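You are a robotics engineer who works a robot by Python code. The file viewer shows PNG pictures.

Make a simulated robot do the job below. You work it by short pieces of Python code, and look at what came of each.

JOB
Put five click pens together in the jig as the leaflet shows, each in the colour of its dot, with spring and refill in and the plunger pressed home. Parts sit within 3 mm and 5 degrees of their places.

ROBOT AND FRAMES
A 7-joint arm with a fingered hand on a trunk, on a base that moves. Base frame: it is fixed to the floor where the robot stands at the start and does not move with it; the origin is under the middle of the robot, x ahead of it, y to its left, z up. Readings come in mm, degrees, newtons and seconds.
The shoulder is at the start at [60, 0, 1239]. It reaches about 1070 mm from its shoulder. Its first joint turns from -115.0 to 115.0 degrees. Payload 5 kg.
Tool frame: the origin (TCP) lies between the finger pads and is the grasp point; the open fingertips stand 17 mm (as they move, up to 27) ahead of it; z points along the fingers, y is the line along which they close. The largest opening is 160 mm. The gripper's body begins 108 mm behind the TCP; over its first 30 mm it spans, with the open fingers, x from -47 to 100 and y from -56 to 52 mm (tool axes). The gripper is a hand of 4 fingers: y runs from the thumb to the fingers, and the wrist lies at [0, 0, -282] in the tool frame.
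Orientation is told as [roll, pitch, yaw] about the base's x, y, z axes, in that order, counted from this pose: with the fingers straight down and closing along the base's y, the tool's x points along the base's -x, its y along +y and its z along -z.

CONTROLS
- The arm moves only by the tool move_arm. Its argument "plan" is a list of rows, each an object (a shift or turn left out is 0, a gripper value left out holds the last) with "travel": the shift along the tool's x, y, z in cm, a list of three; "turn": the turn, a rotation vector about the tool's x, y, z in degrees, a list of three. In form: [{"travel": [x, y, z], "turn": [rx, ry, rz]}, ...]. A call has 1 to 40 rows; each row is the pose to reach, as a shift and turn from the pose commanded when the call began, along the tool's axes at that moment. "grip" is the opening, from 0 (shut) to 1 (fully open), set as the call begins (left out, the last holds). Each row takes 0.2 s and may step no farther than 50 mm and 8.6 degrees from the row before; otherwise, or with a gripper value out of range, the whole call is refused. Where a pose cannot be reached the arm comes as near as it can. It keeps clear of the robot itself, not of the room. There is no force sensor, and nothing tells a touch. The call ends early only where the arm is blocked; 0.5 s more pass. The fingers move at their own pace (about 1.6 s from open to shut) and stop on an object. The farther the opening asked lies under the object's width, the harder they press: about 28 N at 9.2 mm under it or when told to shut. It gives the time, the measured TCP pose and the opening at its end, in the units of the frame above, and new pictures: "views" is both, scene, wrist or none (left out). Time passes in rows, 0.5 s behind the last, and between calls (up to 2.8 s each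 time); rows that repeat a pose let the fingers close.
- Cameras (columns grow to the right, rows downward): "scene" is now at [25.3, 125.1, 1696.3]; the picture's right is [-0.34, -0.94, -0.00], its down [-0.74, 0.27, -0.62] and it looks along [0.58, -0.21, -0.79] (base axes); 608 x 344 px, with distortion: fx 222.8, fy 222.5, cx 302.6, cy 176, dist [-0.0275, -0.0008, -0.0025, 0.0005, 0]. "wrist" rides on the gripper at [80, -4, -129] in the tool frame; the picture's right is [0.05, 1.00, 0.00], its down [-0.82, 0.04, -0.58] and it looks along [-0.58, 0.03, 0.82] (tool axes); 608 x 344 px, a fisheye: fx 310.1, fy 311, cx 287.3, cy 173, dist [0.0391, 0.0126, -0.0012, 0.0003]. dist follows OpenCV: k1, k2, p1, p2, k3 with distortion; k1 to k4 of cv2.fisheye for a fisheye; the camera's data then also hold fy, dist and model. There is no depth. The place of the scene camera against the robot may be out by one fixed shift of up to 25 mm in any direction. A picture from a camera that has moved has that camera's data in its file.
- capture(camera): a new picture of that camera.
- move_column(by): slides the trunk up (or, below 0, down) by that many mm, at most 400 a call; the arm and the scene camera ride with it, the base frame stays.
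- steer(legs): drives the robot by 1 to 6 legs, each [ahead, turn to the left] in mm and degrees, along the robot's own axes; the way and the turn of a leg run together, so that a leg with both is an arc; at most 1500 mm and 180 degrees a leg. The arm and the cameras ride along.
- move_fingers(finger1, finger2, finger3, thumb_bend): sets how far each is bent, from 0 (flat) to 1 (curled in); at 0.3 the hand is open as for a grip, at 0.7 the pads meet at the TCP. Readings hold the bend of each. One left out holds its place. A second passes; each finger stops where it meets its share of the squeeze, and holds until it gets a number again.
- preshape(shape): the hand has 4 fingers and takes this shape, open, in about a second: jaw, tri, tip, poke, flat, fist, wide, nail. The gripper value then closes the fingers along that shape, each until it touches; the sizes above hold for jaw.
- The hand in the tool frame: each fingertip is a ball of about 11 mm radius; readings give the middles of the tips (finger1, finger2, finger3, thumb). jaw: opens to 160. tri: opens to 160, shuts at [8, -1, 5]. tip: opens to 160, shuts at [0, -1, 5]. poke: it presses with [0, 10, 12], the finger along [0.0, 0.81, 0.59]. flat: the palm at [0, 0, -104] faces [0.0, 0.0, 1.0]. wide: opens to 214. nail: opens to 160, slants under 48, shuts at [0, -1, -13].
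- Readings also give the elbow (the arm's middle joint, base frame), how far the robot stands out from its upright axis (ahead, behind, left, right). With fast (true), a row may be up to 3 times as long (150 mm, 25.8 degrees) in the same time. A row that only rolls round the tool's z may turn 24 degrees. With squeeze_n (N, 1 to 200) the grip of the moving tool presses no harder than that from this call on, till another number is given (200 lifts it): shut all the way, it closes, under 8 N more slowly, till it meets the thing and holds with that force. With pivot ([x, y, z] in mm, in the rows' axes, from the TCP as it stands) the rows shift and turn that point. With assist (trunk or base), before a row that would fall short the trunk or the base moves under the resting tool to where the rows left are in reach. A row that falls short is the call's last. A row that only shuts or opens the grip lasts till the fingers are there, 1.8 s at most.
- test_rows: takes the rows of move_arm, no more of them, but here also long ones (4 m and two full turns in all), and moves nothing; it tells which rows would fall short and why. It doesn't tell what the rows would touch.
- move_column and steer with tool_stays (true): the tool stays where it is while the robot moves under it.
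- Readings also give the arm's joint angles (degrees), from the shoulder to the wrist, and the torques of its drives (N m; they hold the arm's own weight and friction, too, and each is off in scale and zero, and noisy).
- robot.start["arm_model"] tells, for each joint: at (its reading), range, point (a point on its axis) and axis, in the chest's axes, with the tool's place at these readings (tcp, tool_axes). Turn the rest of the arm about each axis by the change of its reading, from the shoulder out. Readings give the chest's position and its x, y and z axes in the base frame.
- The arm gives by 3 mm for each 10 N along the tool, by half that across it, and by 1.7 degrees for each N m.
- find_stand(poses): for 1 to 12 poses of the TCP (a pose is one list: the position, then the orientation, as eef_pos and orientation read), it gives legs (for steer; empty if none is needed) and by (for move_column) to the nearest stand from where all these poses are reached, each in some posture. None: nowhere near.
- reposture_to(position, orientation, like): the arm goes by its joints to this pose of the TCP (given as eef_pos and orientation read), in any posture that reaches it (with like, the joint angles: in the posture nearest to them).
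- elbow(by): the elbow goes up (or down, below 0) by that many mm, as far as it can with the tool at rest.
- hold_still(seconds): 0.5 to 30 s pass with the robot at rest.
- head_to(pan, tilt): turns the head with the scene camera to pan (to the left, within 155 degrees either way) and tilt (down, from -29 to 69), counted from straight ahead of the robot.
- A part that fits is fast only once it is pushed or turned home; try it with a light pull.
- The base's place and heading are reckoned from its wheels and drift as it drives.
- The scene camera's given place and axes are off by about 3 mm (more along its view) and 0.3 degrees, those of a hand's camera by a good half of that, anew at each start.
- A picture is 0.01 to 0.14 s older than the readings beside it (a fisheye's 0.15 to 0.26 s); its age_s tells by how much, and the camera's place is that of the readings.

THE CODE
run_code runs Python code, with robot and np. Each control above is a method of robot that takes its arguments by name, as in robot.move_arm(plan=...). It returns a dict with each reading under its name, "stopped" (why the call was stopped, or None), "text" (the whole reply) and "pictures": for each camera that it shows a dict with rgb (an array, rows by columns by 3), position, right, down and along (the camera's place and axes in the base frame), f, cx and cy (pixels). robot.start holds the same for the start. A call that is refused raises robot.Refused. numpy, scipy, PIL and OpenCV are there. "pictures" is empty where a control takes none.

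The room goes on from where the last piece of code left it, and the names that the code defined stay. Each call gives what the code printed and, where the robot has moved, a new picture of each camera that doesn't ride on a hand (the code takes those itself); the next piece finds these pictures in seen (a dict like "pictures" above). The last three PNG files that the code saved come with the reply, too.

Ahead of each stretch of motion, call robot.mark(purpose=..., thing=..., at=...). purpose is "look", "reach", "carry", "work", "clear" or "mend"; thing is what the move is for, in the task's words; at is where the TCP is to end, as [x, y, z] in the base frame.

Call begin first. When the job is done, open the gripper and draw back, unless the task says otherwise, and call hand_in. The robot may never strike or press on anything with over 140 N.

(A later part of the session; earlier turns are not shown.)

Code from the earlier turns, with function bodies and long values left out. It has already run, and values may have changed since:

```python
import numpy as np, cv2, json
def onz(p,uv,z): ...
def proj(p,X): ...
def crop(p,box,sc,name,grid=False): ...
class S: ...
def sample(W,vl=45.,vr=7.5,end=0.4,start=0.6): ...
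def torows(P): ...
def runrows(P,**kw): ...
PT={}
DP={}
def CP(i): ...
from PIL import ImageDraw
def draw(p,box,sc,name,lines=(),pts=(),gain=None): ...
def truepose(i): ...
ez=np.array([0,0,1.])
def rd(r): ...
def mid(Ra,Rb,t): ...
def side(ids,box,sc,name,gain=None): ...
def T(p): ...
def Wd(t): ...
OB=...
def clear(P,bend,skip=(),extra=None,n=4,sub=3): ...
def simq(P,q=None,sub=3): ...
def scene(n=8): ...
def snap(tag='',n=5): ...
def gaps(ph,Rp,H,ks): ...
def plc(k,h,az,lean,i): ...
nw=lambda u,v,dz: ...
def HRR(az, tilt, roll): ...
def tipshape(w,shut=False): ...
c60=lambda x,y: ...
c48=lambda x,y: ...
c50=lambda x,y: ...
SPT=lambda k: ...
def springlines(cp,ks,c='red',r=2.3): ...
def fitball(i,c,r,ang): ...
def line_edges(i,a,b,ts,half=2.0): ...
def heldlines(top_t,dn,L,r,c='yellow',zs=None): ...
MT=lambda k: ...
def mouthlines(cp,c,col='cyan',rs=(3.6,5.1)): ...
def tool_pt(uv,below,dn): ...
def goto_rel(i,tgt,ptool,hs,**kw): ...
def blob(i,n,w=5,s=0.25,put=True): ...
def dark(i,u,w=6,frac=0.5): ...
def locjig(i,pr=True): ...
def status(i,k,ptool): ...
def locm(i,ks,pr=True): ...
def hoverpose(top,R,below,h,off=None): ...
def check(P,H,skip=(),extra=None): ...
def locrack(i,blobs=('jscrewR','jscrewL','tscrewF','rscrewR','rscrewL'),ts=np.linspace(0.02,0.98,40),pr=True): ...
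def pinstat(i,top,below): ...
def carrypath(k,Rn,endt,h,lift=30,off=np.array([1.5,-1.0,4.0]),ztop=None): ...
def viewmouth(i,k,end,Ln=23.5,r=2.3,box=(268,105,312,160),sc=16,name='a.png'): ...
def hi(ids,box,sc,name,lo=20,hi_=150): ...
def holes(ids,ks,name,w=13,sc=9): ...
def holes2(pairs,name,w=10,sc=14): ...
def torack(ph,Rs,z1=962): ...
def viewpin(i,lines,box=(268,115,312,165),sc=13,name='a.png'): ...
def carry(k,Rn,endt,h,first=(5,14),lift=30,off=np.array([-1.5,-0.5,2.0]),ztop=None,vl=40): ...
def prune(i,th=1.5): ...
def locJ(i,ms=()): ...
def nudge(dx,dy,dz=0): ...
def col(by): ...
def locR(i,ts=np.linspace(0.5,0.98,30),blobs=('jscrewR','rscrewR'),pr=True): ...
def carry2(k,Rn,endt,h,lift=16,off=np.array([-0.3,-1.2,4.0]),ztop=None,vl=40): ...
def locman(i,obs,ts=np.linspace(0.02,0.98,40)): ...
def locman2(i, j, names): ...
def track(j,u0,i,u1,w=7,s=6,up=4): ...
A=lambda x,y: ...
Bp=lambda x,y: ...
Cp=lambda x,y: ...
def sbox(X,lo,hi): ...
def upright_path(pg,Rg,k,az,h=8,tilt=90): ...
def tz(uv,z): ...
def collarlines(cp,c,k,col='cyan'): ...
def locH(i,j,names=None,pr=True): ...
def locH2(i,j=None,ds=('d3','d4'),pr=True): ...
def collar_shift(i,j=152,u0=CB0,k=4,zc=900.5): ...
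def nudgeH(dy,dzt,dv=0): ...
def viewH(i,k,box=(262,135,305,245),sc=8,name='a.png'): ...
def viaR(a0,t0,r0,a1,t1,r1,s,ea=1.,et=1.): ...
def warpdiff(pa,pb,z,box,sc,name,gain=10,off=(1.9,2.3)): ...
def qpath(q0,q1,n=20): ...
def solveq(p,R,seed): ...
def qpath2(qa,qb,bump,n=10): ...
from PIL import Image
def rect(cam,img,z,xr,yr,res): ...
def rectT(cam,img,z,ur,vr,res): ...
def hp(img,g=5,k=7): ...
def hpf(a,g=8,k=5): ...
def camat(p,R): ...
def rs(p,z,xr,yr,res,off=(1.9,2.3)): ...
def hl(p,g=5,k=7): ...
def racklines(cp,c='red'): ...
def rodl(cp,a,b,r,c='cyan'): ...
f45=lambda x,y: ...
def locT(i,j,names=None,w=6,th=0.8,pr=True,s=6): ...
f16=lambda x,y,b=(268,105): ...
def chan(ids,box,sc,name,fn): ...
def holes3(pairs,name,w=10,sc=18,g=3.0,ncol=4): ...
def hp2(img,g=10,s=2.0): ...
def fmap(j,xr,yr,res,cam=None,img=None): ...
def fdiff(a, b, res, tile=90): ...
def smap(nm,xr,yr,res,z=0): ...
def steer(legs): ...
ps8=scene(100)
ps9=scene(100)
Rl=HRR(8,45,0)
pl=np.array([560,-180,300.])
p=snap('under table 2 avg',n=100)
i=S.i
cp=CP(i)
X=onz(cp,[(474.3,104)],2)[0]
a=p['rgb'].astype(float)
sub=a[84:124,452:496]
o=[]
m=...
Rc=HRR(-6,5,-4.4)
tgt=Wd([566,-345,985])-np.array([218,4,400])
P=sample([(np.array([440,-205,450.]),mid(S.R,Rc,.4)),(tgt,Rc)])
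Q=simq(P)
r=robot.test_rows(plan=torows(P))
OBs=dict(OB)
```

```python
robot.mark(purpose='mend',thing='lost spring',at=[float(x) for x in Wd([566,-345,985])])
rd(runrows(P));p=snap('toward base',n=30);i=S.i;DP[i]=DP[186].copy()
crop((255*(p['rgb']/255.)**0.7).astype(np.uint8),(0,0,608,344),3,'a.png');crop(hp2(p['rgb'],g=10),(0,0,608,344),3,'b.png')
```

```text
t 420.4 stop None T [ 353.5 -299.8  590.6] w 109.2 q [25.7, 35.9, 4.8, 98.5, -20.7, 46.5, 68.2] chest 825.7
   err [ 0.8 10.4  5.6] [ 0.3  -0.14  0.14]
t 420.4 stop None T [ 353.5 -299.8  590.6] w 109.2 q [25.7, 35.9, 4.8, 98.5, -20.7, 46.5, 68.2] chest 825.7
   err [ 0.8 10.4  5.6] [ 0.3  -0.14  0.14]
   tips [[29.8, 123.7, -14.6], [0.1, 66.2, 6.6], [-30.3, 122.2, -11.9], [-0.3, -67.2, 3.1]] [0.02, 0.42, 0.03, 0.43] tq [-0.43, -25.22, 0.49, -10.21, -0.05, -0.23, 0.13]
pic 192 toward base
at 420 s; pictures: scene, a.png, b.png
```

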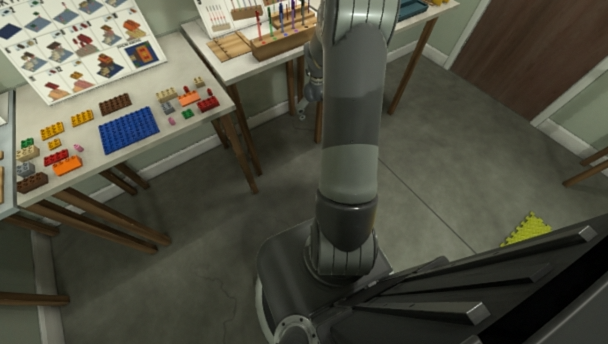

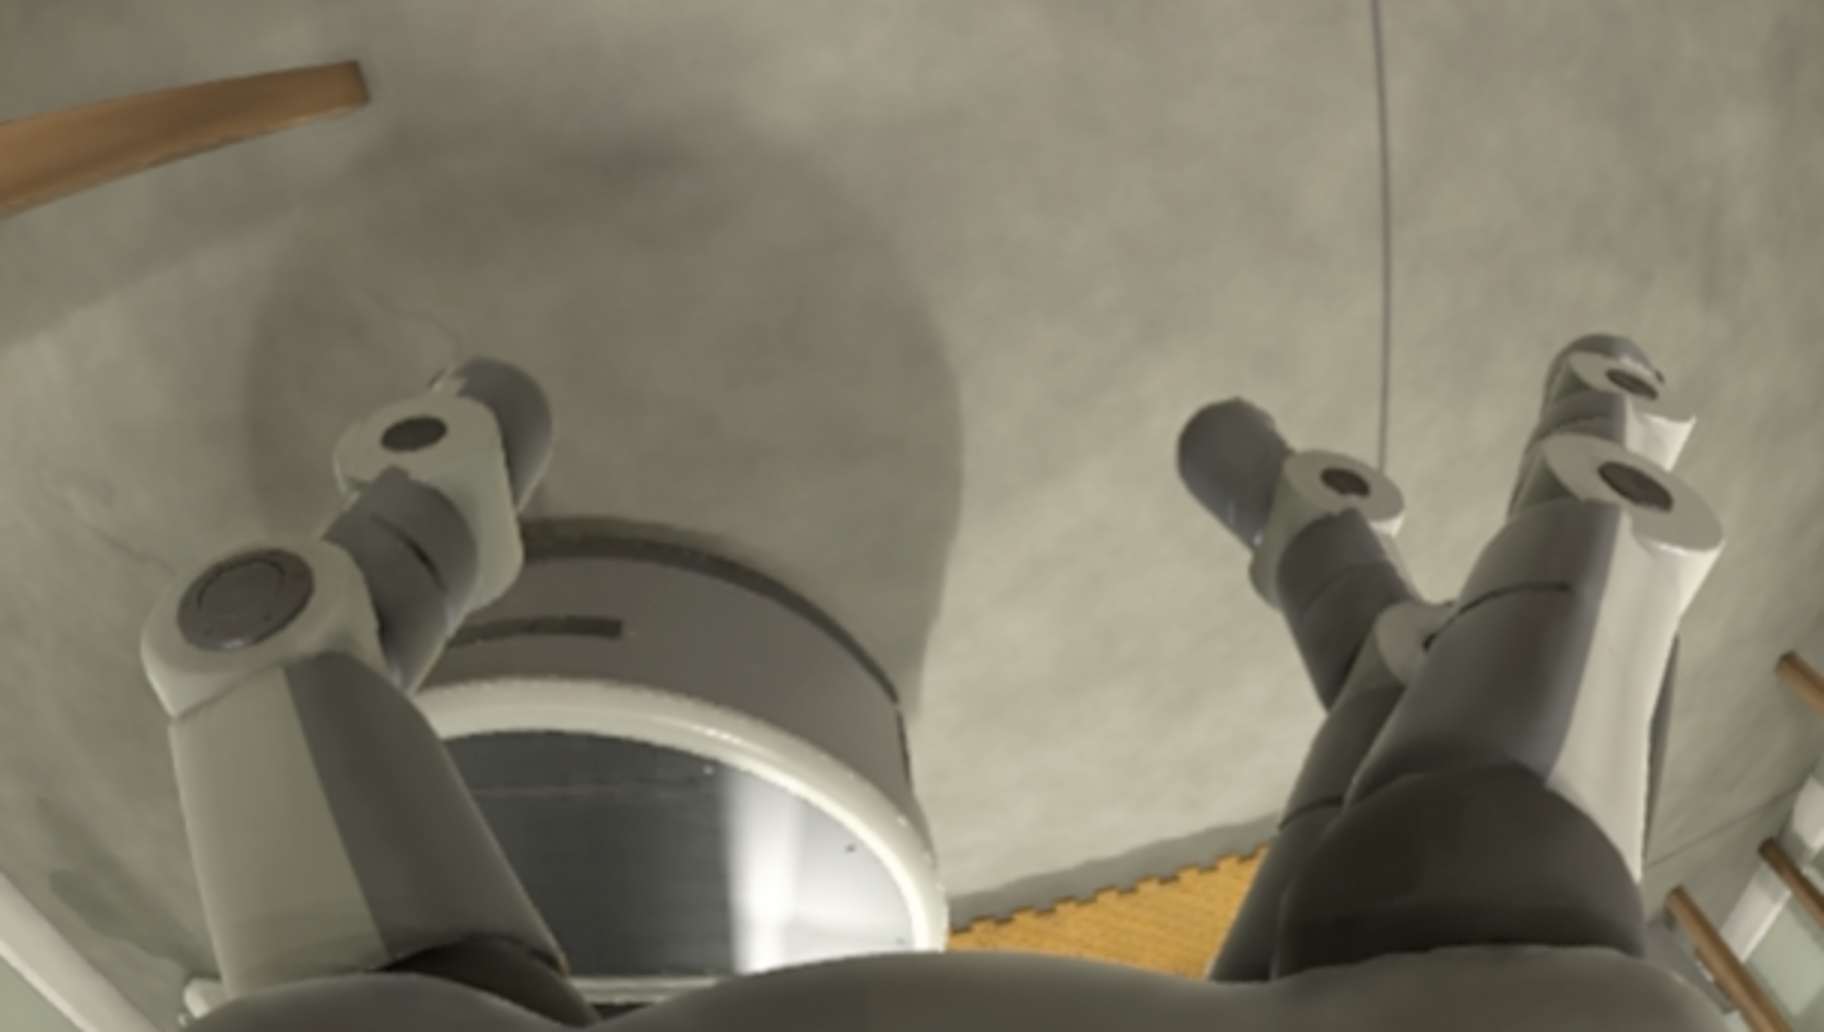

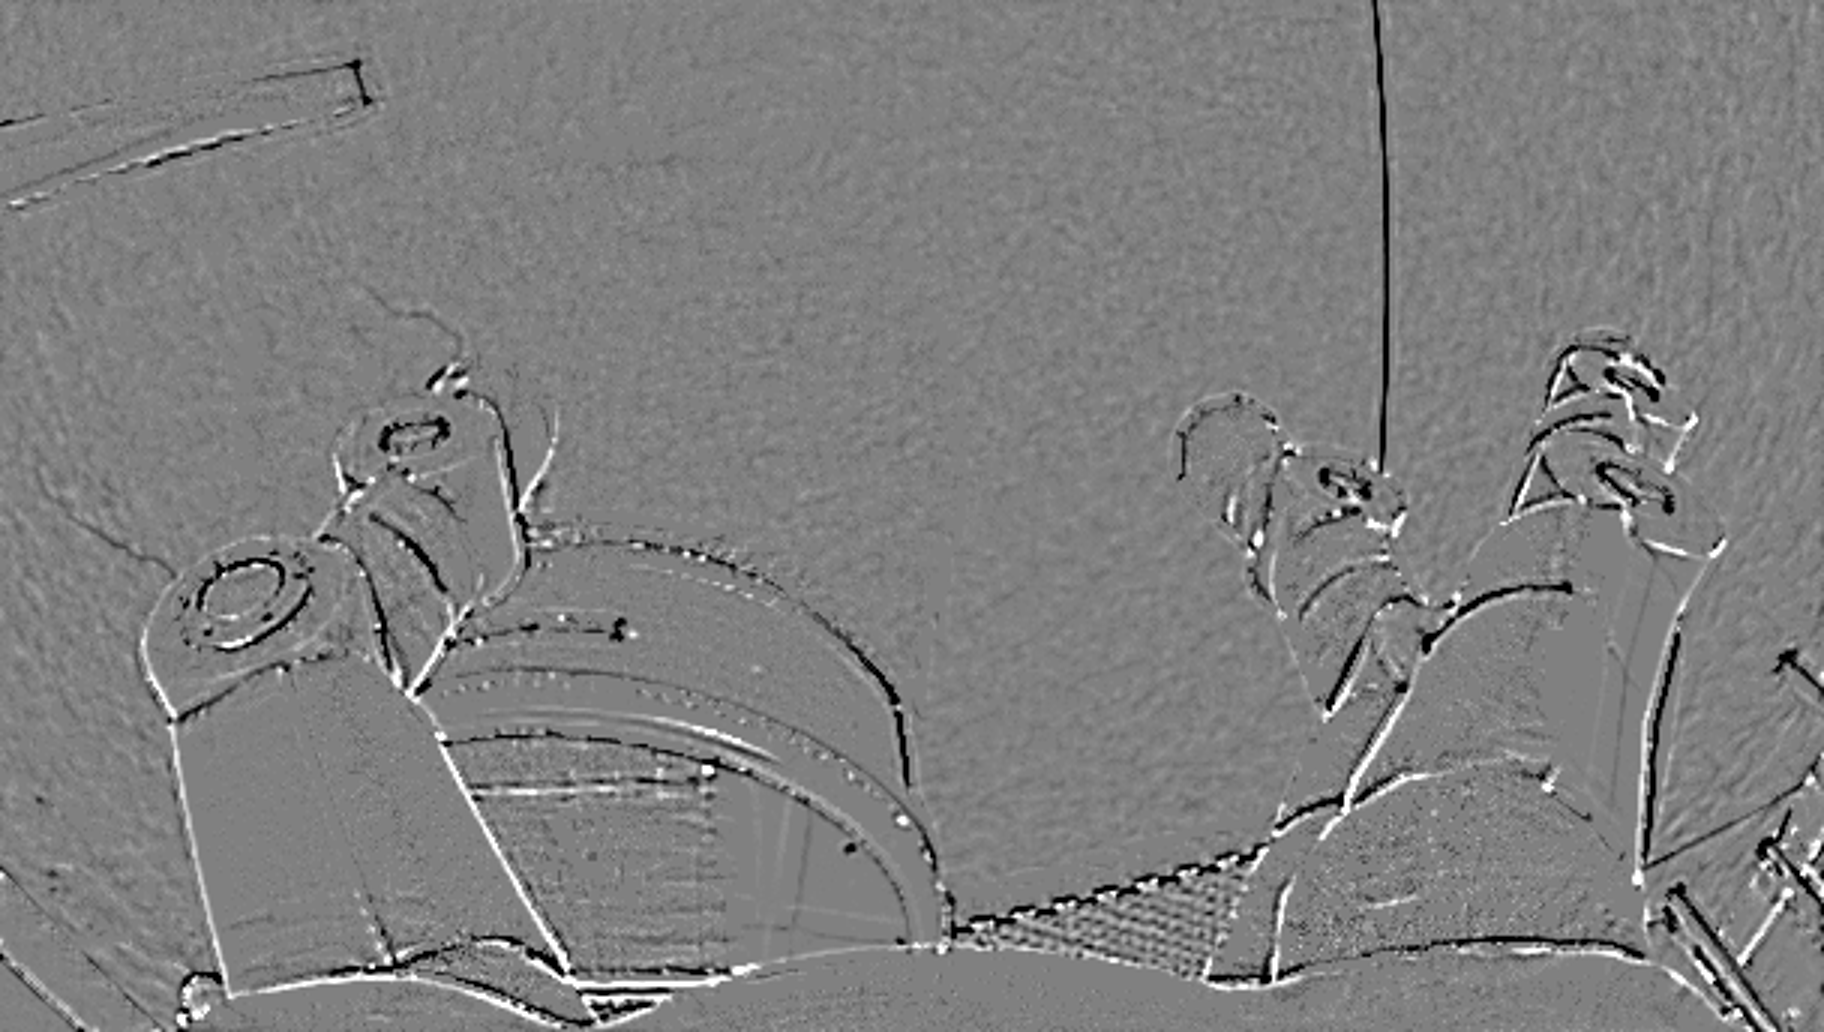

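```python
col(400);r=steer([[218,0]]);S.last=robot.hold_still(seconds=0.5);p=snap('over jig again',n=30);i=S.i;DP[i]=DP[185].copy()
cp=CP(i);draw(p,(0,0,608,344),2.8,'a.png',pts=[(proj(cp,PT[n]),'cyan') for n in ('d0','d1','d2','d3','d4','jscrewL','jscrewR','tscrewF','m0','m1','m2','m3','m4')])
```

```text
t 425.6 stop None T [ 355.1 -302.5  990.3] w 109.2 q [25.5, 36.2, 4.6, 98.3, -20.7, 46.4, 68.2] chest 1227.0
   err [2.9 8.1 5.3] [ 0.21 -0.04  0.23]
t 427.3 stop None T [ 571.5 -340.8  989.9] w 109.2 q [25.5, 36.1, 4.6, 98.3, -20.7, 46.5, 68.1] chest 1226.8
   err [1.5 8.8 4.9] [ 0.21 -0.04  0.33]
None [14.2 -1.4  0. ]
pic 193 over jig again
at 428 s; pictures: scene, a.png
```

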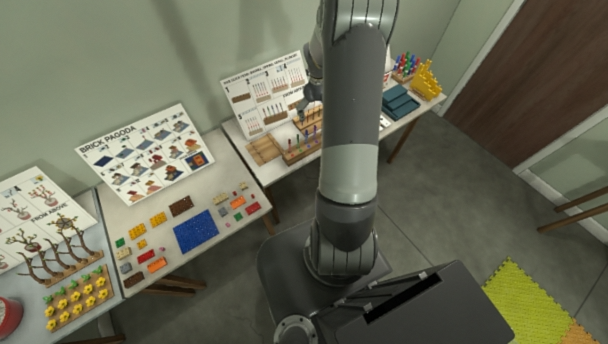

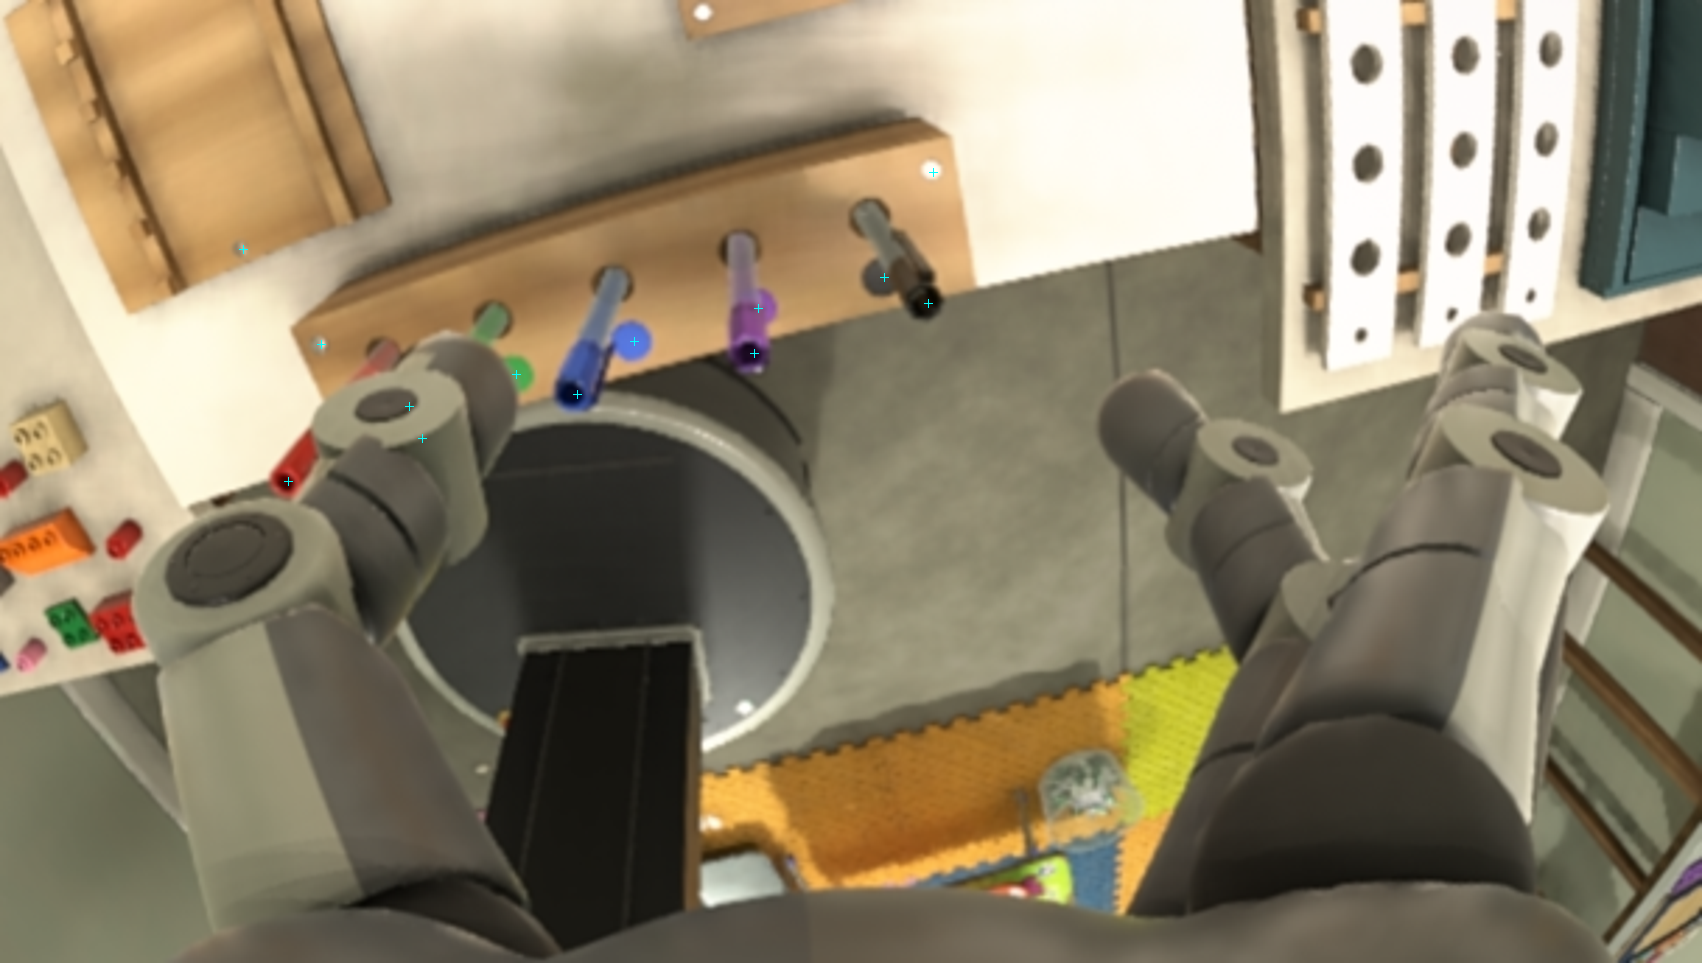

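```python
print(DP[185]);locJ(i,(2,4));print(T(truepose(i)[0]),T(S.p),T(S.pics[i]['eef']))
holes3([(i,2),(i,3),(i,4),(139,3),(138,4),(129,2),(185,1),(185,2)],'a.png',g=6)
cp=CP(i);X=onz(cp,[(171.8,274.3)],2)[0];print(X)
o=[]
for j in range(60,i+1):
    u=proj(CP(j),X)[0]
    if 0<u[0]<608 and 0<u[1]<344: o.append((j,u.round().tolist()))
print(o)
draw(p,(150,255,200,300),16,'b.png',gain=0.8)
```

```text
[ 3.06 -0.75  2.33  0.06 -0.02  0.06]
loc 193 [ 2.21 -2.38  1.29  0.33 -0.02 -0.01] sd [0.33 0.35 0.58] res {'jscrewL': [-0.8, 0.1], 'jscrewR': [0.2, 0.2], 'd2': [0.1, -0.1], 'm2': [0.7, 0.2], 'm4': [-0.3, -0.4]}
[ 573.62 -342.9   991.67] [ 568.47 -349.13  985.  ] [ 570.94 -340.37  989.1 ]
[-557.01  393.82    2.  ]
[(65, [563.0, 207.0]), (66, [558.0, 204.0]), (67, [557.0, 203.0]), (68, [551.0, 200.0]), (69, [555.0, 203.0]), (70, [550.0, 200.0]), (71, [551.0, 198.0]), (75, [552.0, 200.0]), (76, [558.0, 201.0]), (77, [556.0, 202.0]), (78, [554.0, 198.0]), (82, [561.0, 204.0]), (83, [562.0, 209.0]), (84, [555.0, 206.0]), (85, [558.0, 206.0]), (89, [219.0, 324.0]), (90, [219.0, 324.0]), (91, [217.0, 335.0]), (92, [217.0, 335.0]), (93, [217.0, 335.0]), (94, [217.0, 335.0]), (95, [217.0, 338.0]), (96, [218.0, 337.0]), (97, [218.0, 329.0]), (98, [240.0, 292.0]), (99, [241.0, 296.0]), (100, [241.0, 295.0]), (101, [241.0, 296.0]), (102, [241.0, 297.0]), (103, [134.0, 309.0]), (104, [133.0, 312.0]), (105, [133.0, 312.0]), (106, [185.0, 290.0]), (107, [185.0, 290.0]), (108, [185.0, 289.0]), (109, [186.0, 290.0]), (110, [186.0, 290.0]), (111, [185.0, 290.0]), (112, [185.0, 291.0]), (113, [185.0, 291.0]), (114, [185.0, 291.0]), (115, [186.0, 292.0]), (116, [186.0, 292.0]), (117, [196.0, 311.0]), (118, [195.0, 313.0]), (119, [195.0, 313.0]), (120, [195.0, 313.0]), (121, [195.0, 313.0]),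 (122, [195.0, 313.0]), (123, [205.0, 276.0]), (124, [205.0, 277.0]), (125, [204.0, 277.0]), (126, [204.0, 278.0]), (127, [204.0, 278.0]), (128, [204.0, 279.0]), (129, [205.0, 279.0]), (130, [192.0, 313.0]), (131, [191.0, 314.0]), (132, [192.0, 314.0]), (133, [191.0, 314.0]), (134, [192.0, 314.0]), (135, [191.0, 314.0]), (136, [191.0, 314.0]), (137, [191.0, 314.0]), (138, [198.0, 278.0]), (139, [198.0, 278.0]), (140, [198.0, 287.0]), (141, [198.0, 287.0]), (142, [185.0, 310.0]), (143, [185.0, 311.0]), (144, [185.0, 312.0]), (145, [185.0, 312.0]), (146, [185.0, 312.0]), (147, [232.0, 305.0]), (148, [231.0, 306.0]), (149, [231.0, 306.0]), (150, [231.0, 302.0]), (167, [174.0, 284.0]), (169, [159.0, 307.0]), (170, [159.0, 307.0]), (171, [158.0, 309.0]), (172, [158.0, 309.0]), (173, [158.0, 309.0]), (174, [158.0, 309.0]), (175, [158.0, 309.0]), (176, [158.0, 308.0]), (177, [197.0, 271.0]), (178, [197.0, 271.0]), (179, [196.0, 271.0]), (180, [196.0, 272.0]), (181, [196.0, 272.0]), (182, [196.0, 272.0]), (183, [195.0, 273.0]), (184, [195.0, 274.0]), (185, [195.0, 274.0]), (186, [135.0, 342.0]), (187, [135.0, 342.0]), (188, [130.0, 306.0]), (192, [137.0, 310.0]), (193, [172.0, 274.0])]
at 428 s; pictures: a.png, b.png
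```

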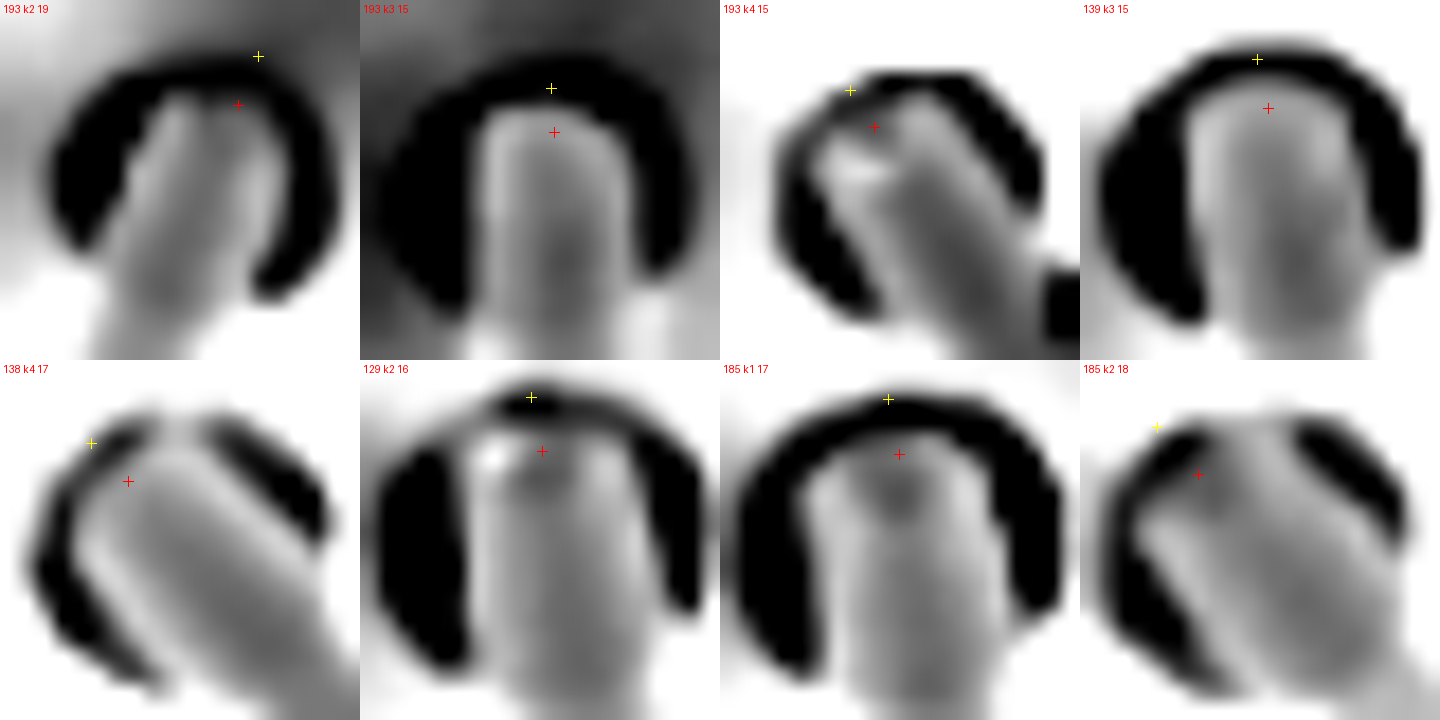

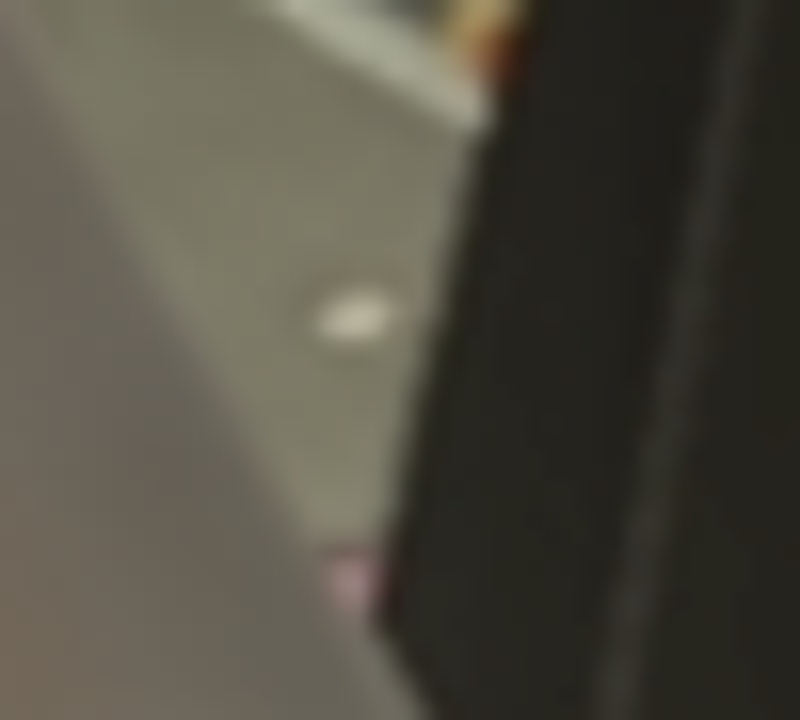

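```python
ids=(51,99,102,123,129,138,140,167,177,185,188,193);ims=[]
for j in ids:
    u=proj(CP(j),X)[0];u0=u.round().astype(int);im=draw(S.pics[j],(u0[0]-18,u0[1]-18,u0[0]+18,u0[1]+18),8,'a.png',gain=0.7,pts=[(u+[[0,-6],[6,0]],'red')]);ImageDraw.Draw(im).text((3,3),str(j),fill='yellow');ims.append(np.array(im))
Image.fromarray(np.vstack([np.hstack(ims[:6]),np.hstack(ims[6:])])).save('a.png')
print(proj(ps8,X),proj(ps9,X))
```

```text
[[285.74 389.88]] [[279.39 422.16]]
at 428 s; pictures: a.png
```

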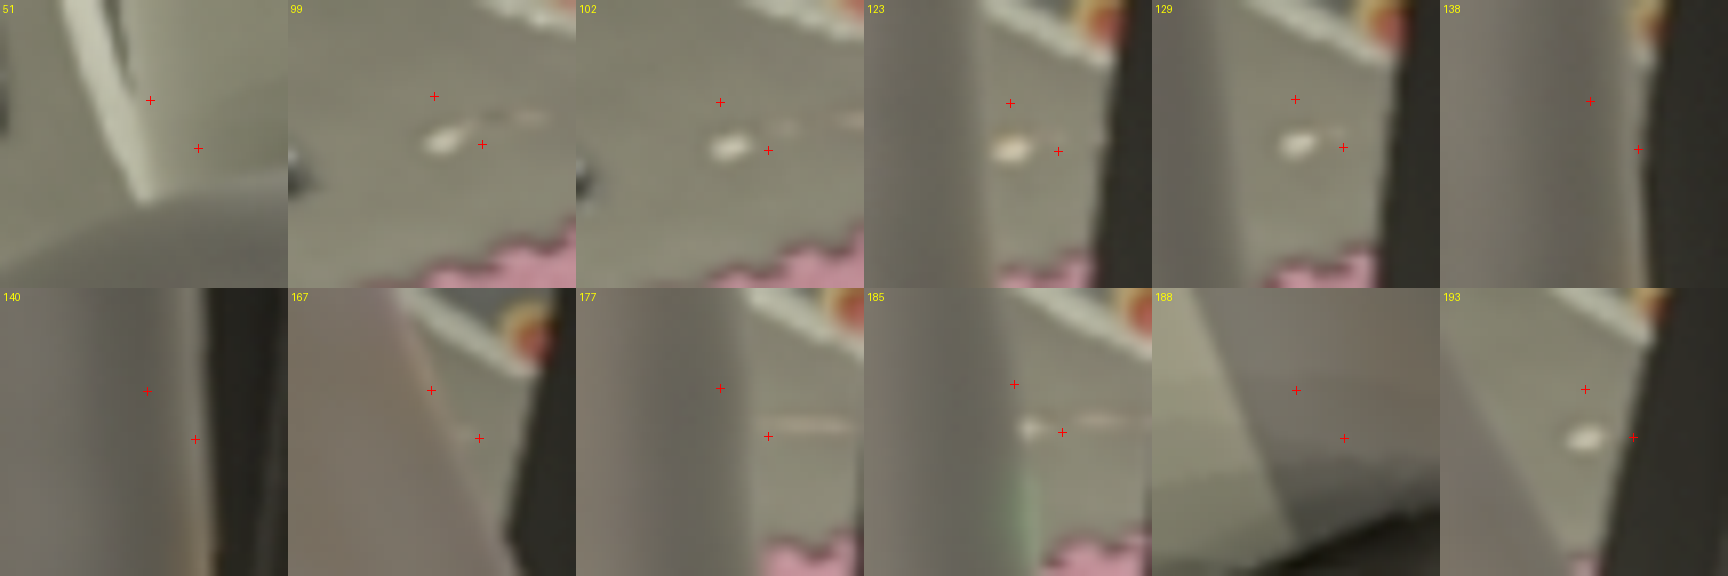

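```python
draw(S.pics[166],(0,0,130,200),6,'a.png',gain=1.3)
draw(S.pics[168],(400,0,608,110),8,'b.png',gain=1.3)
draw(S.pics[166],(380,0,608,200),6,'c.png',gain=1.3)
```

```text
at 428 s; pictures: a.png, b.png, c.png
```

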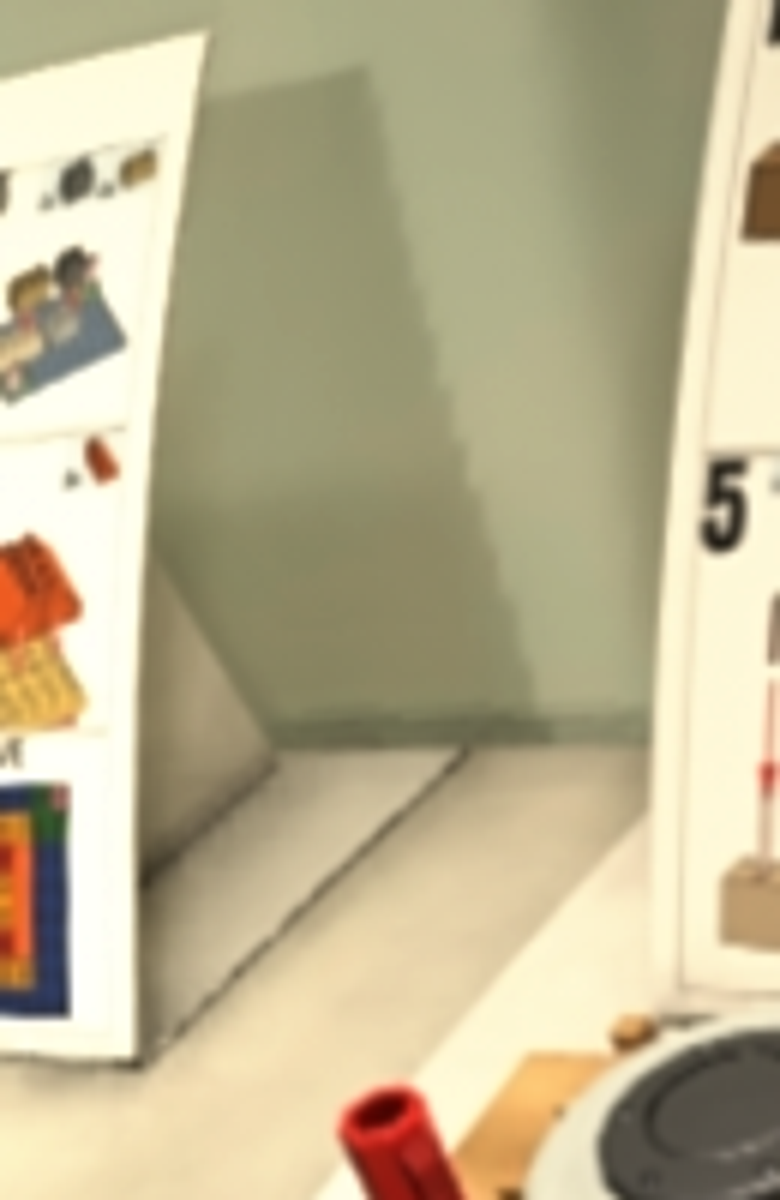

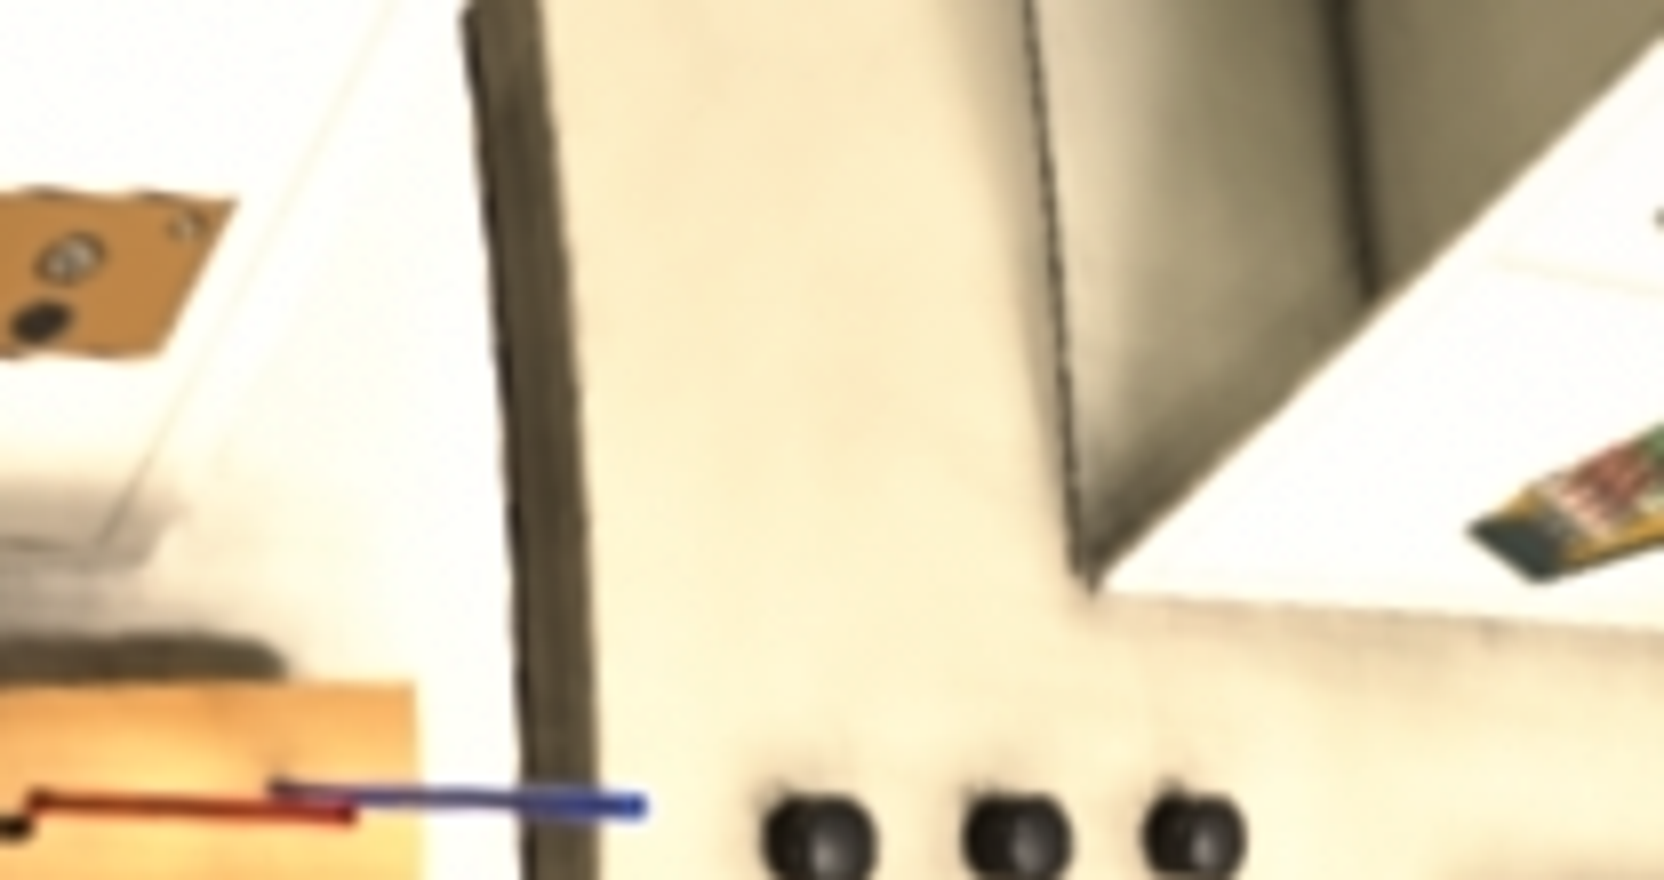

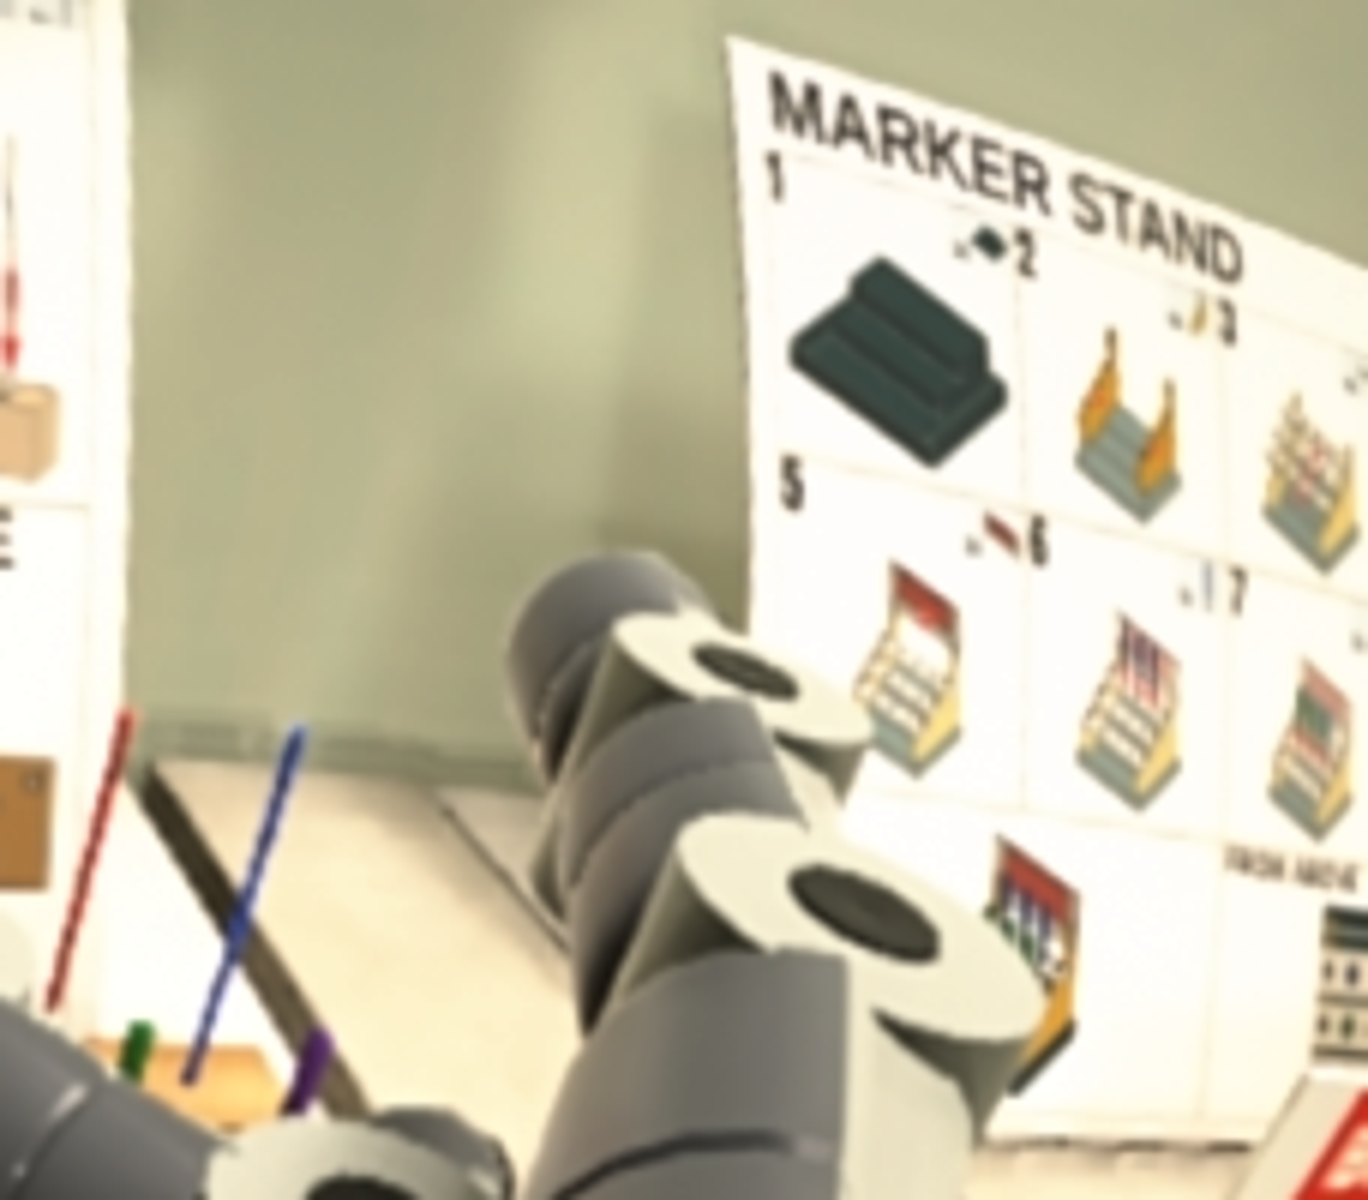

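```python
ps10=scene(60);ims=[]
for nm in ('ps_old','ps','ps2','ps3','ps4','ps5','ps6','ps7','ps8','ps9'):
    q=dict(globals()[nm]);q['cx']-=1.9;q['cy']-=2.3
    m=rectT(q,q['avg'],784,(500,790),(-220,-10),0.6).mean(2);m=np.log(m+6);d=m-cv2.GaussianBlur(m,(0,0),14)
    im=Image.fromarray(np.clip(128+d*128*8,0,255).astype(np.uint8)).convert('RGB');ImageDraw.Draw(im).text((3,3),nm,fill='red');ims.append(np.array(im))
Image.fromarray(np.vstack([np.hstack(ims[:5]),np.hstack(ims[5:])])).save('a.png')
```

```text
at 428 s; pictures: a.png
```

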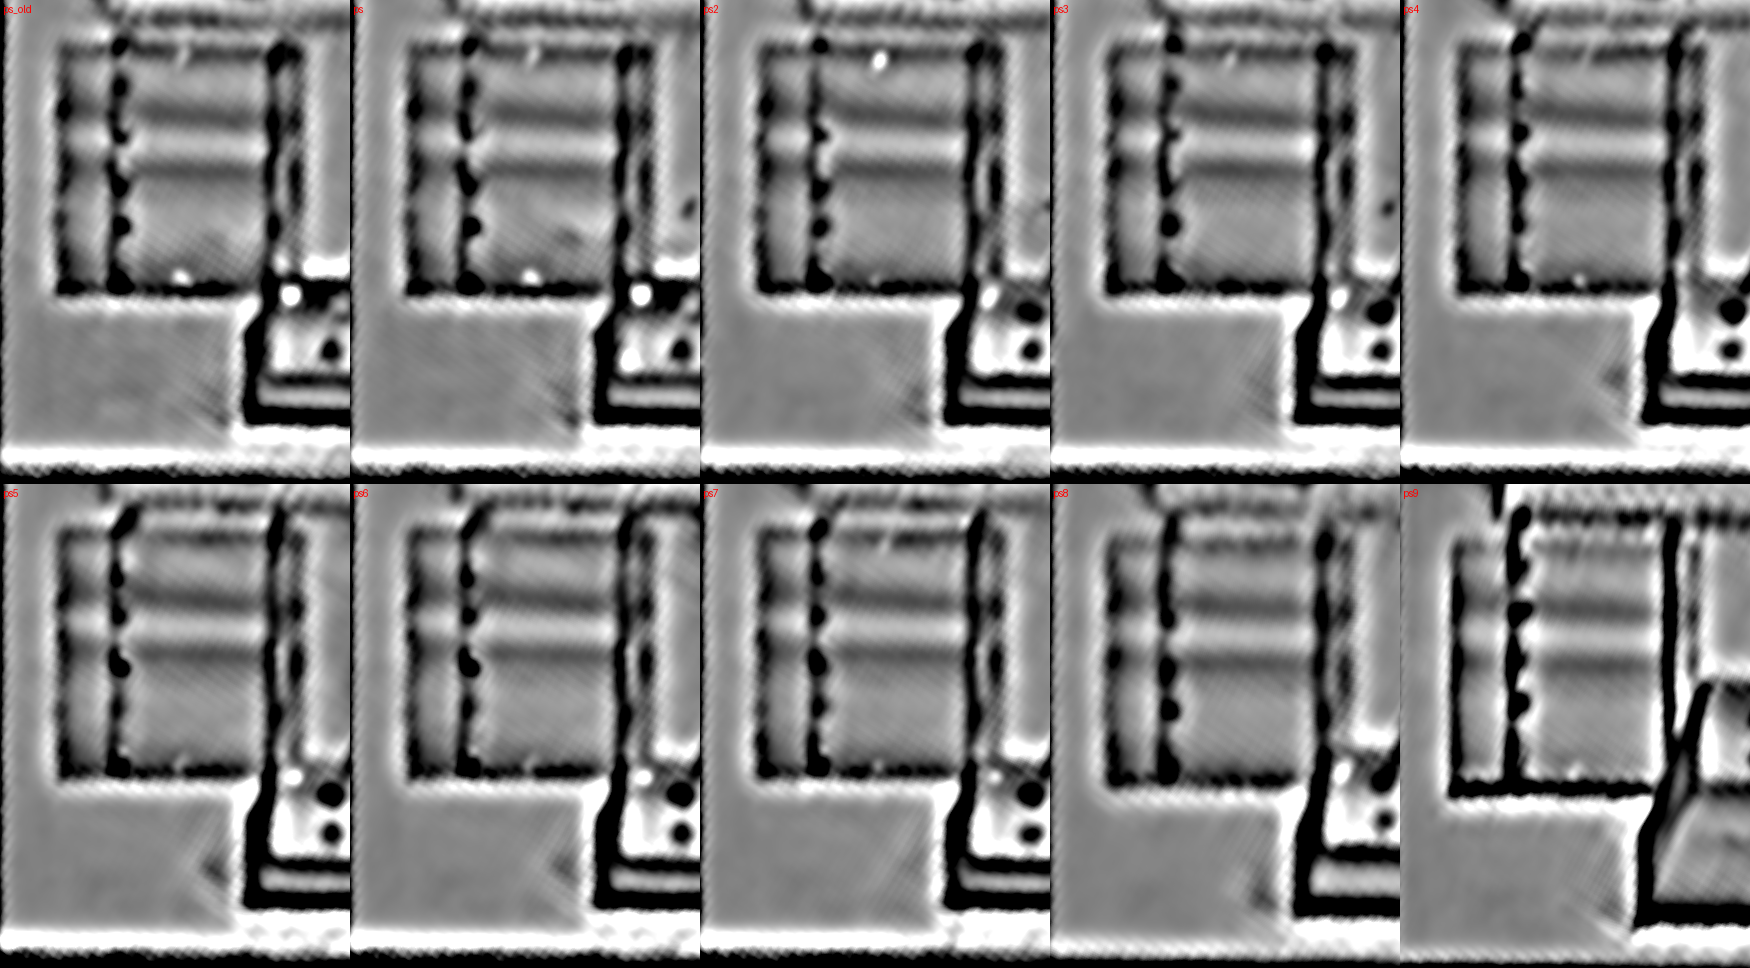

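```python
ims=[]
for j in (167,168,171,186,193,177):
    m=rectT(CP(j),S.pics[j]['rgb'],783,(500,800),(-580,0),1.0);b=m[...,2]
    im=Image.fromarray(np.clip((b-205)*5.1,0,255).astype(np.uint8)).convert('RGB');ImageDraw.Draw(im).text((3,3),str(j),fill='red');ims.append(np.array(im))
Image.fromarray(np.vstack([np.hstack(ims[:3]),np.hstack(ims[3:])])).save('a.png')
crop(np.clip((S.pics[193]['rgb'][...,2].astype(float)-205)*5.1,0,255).astype(np.uint8),(300,0,470,110),10,'b.png')
side([144,147],(200,60,400,230),4.5,'c.png')
```

```text
at 428 s; pictures: a.png, b.png, c.png
```

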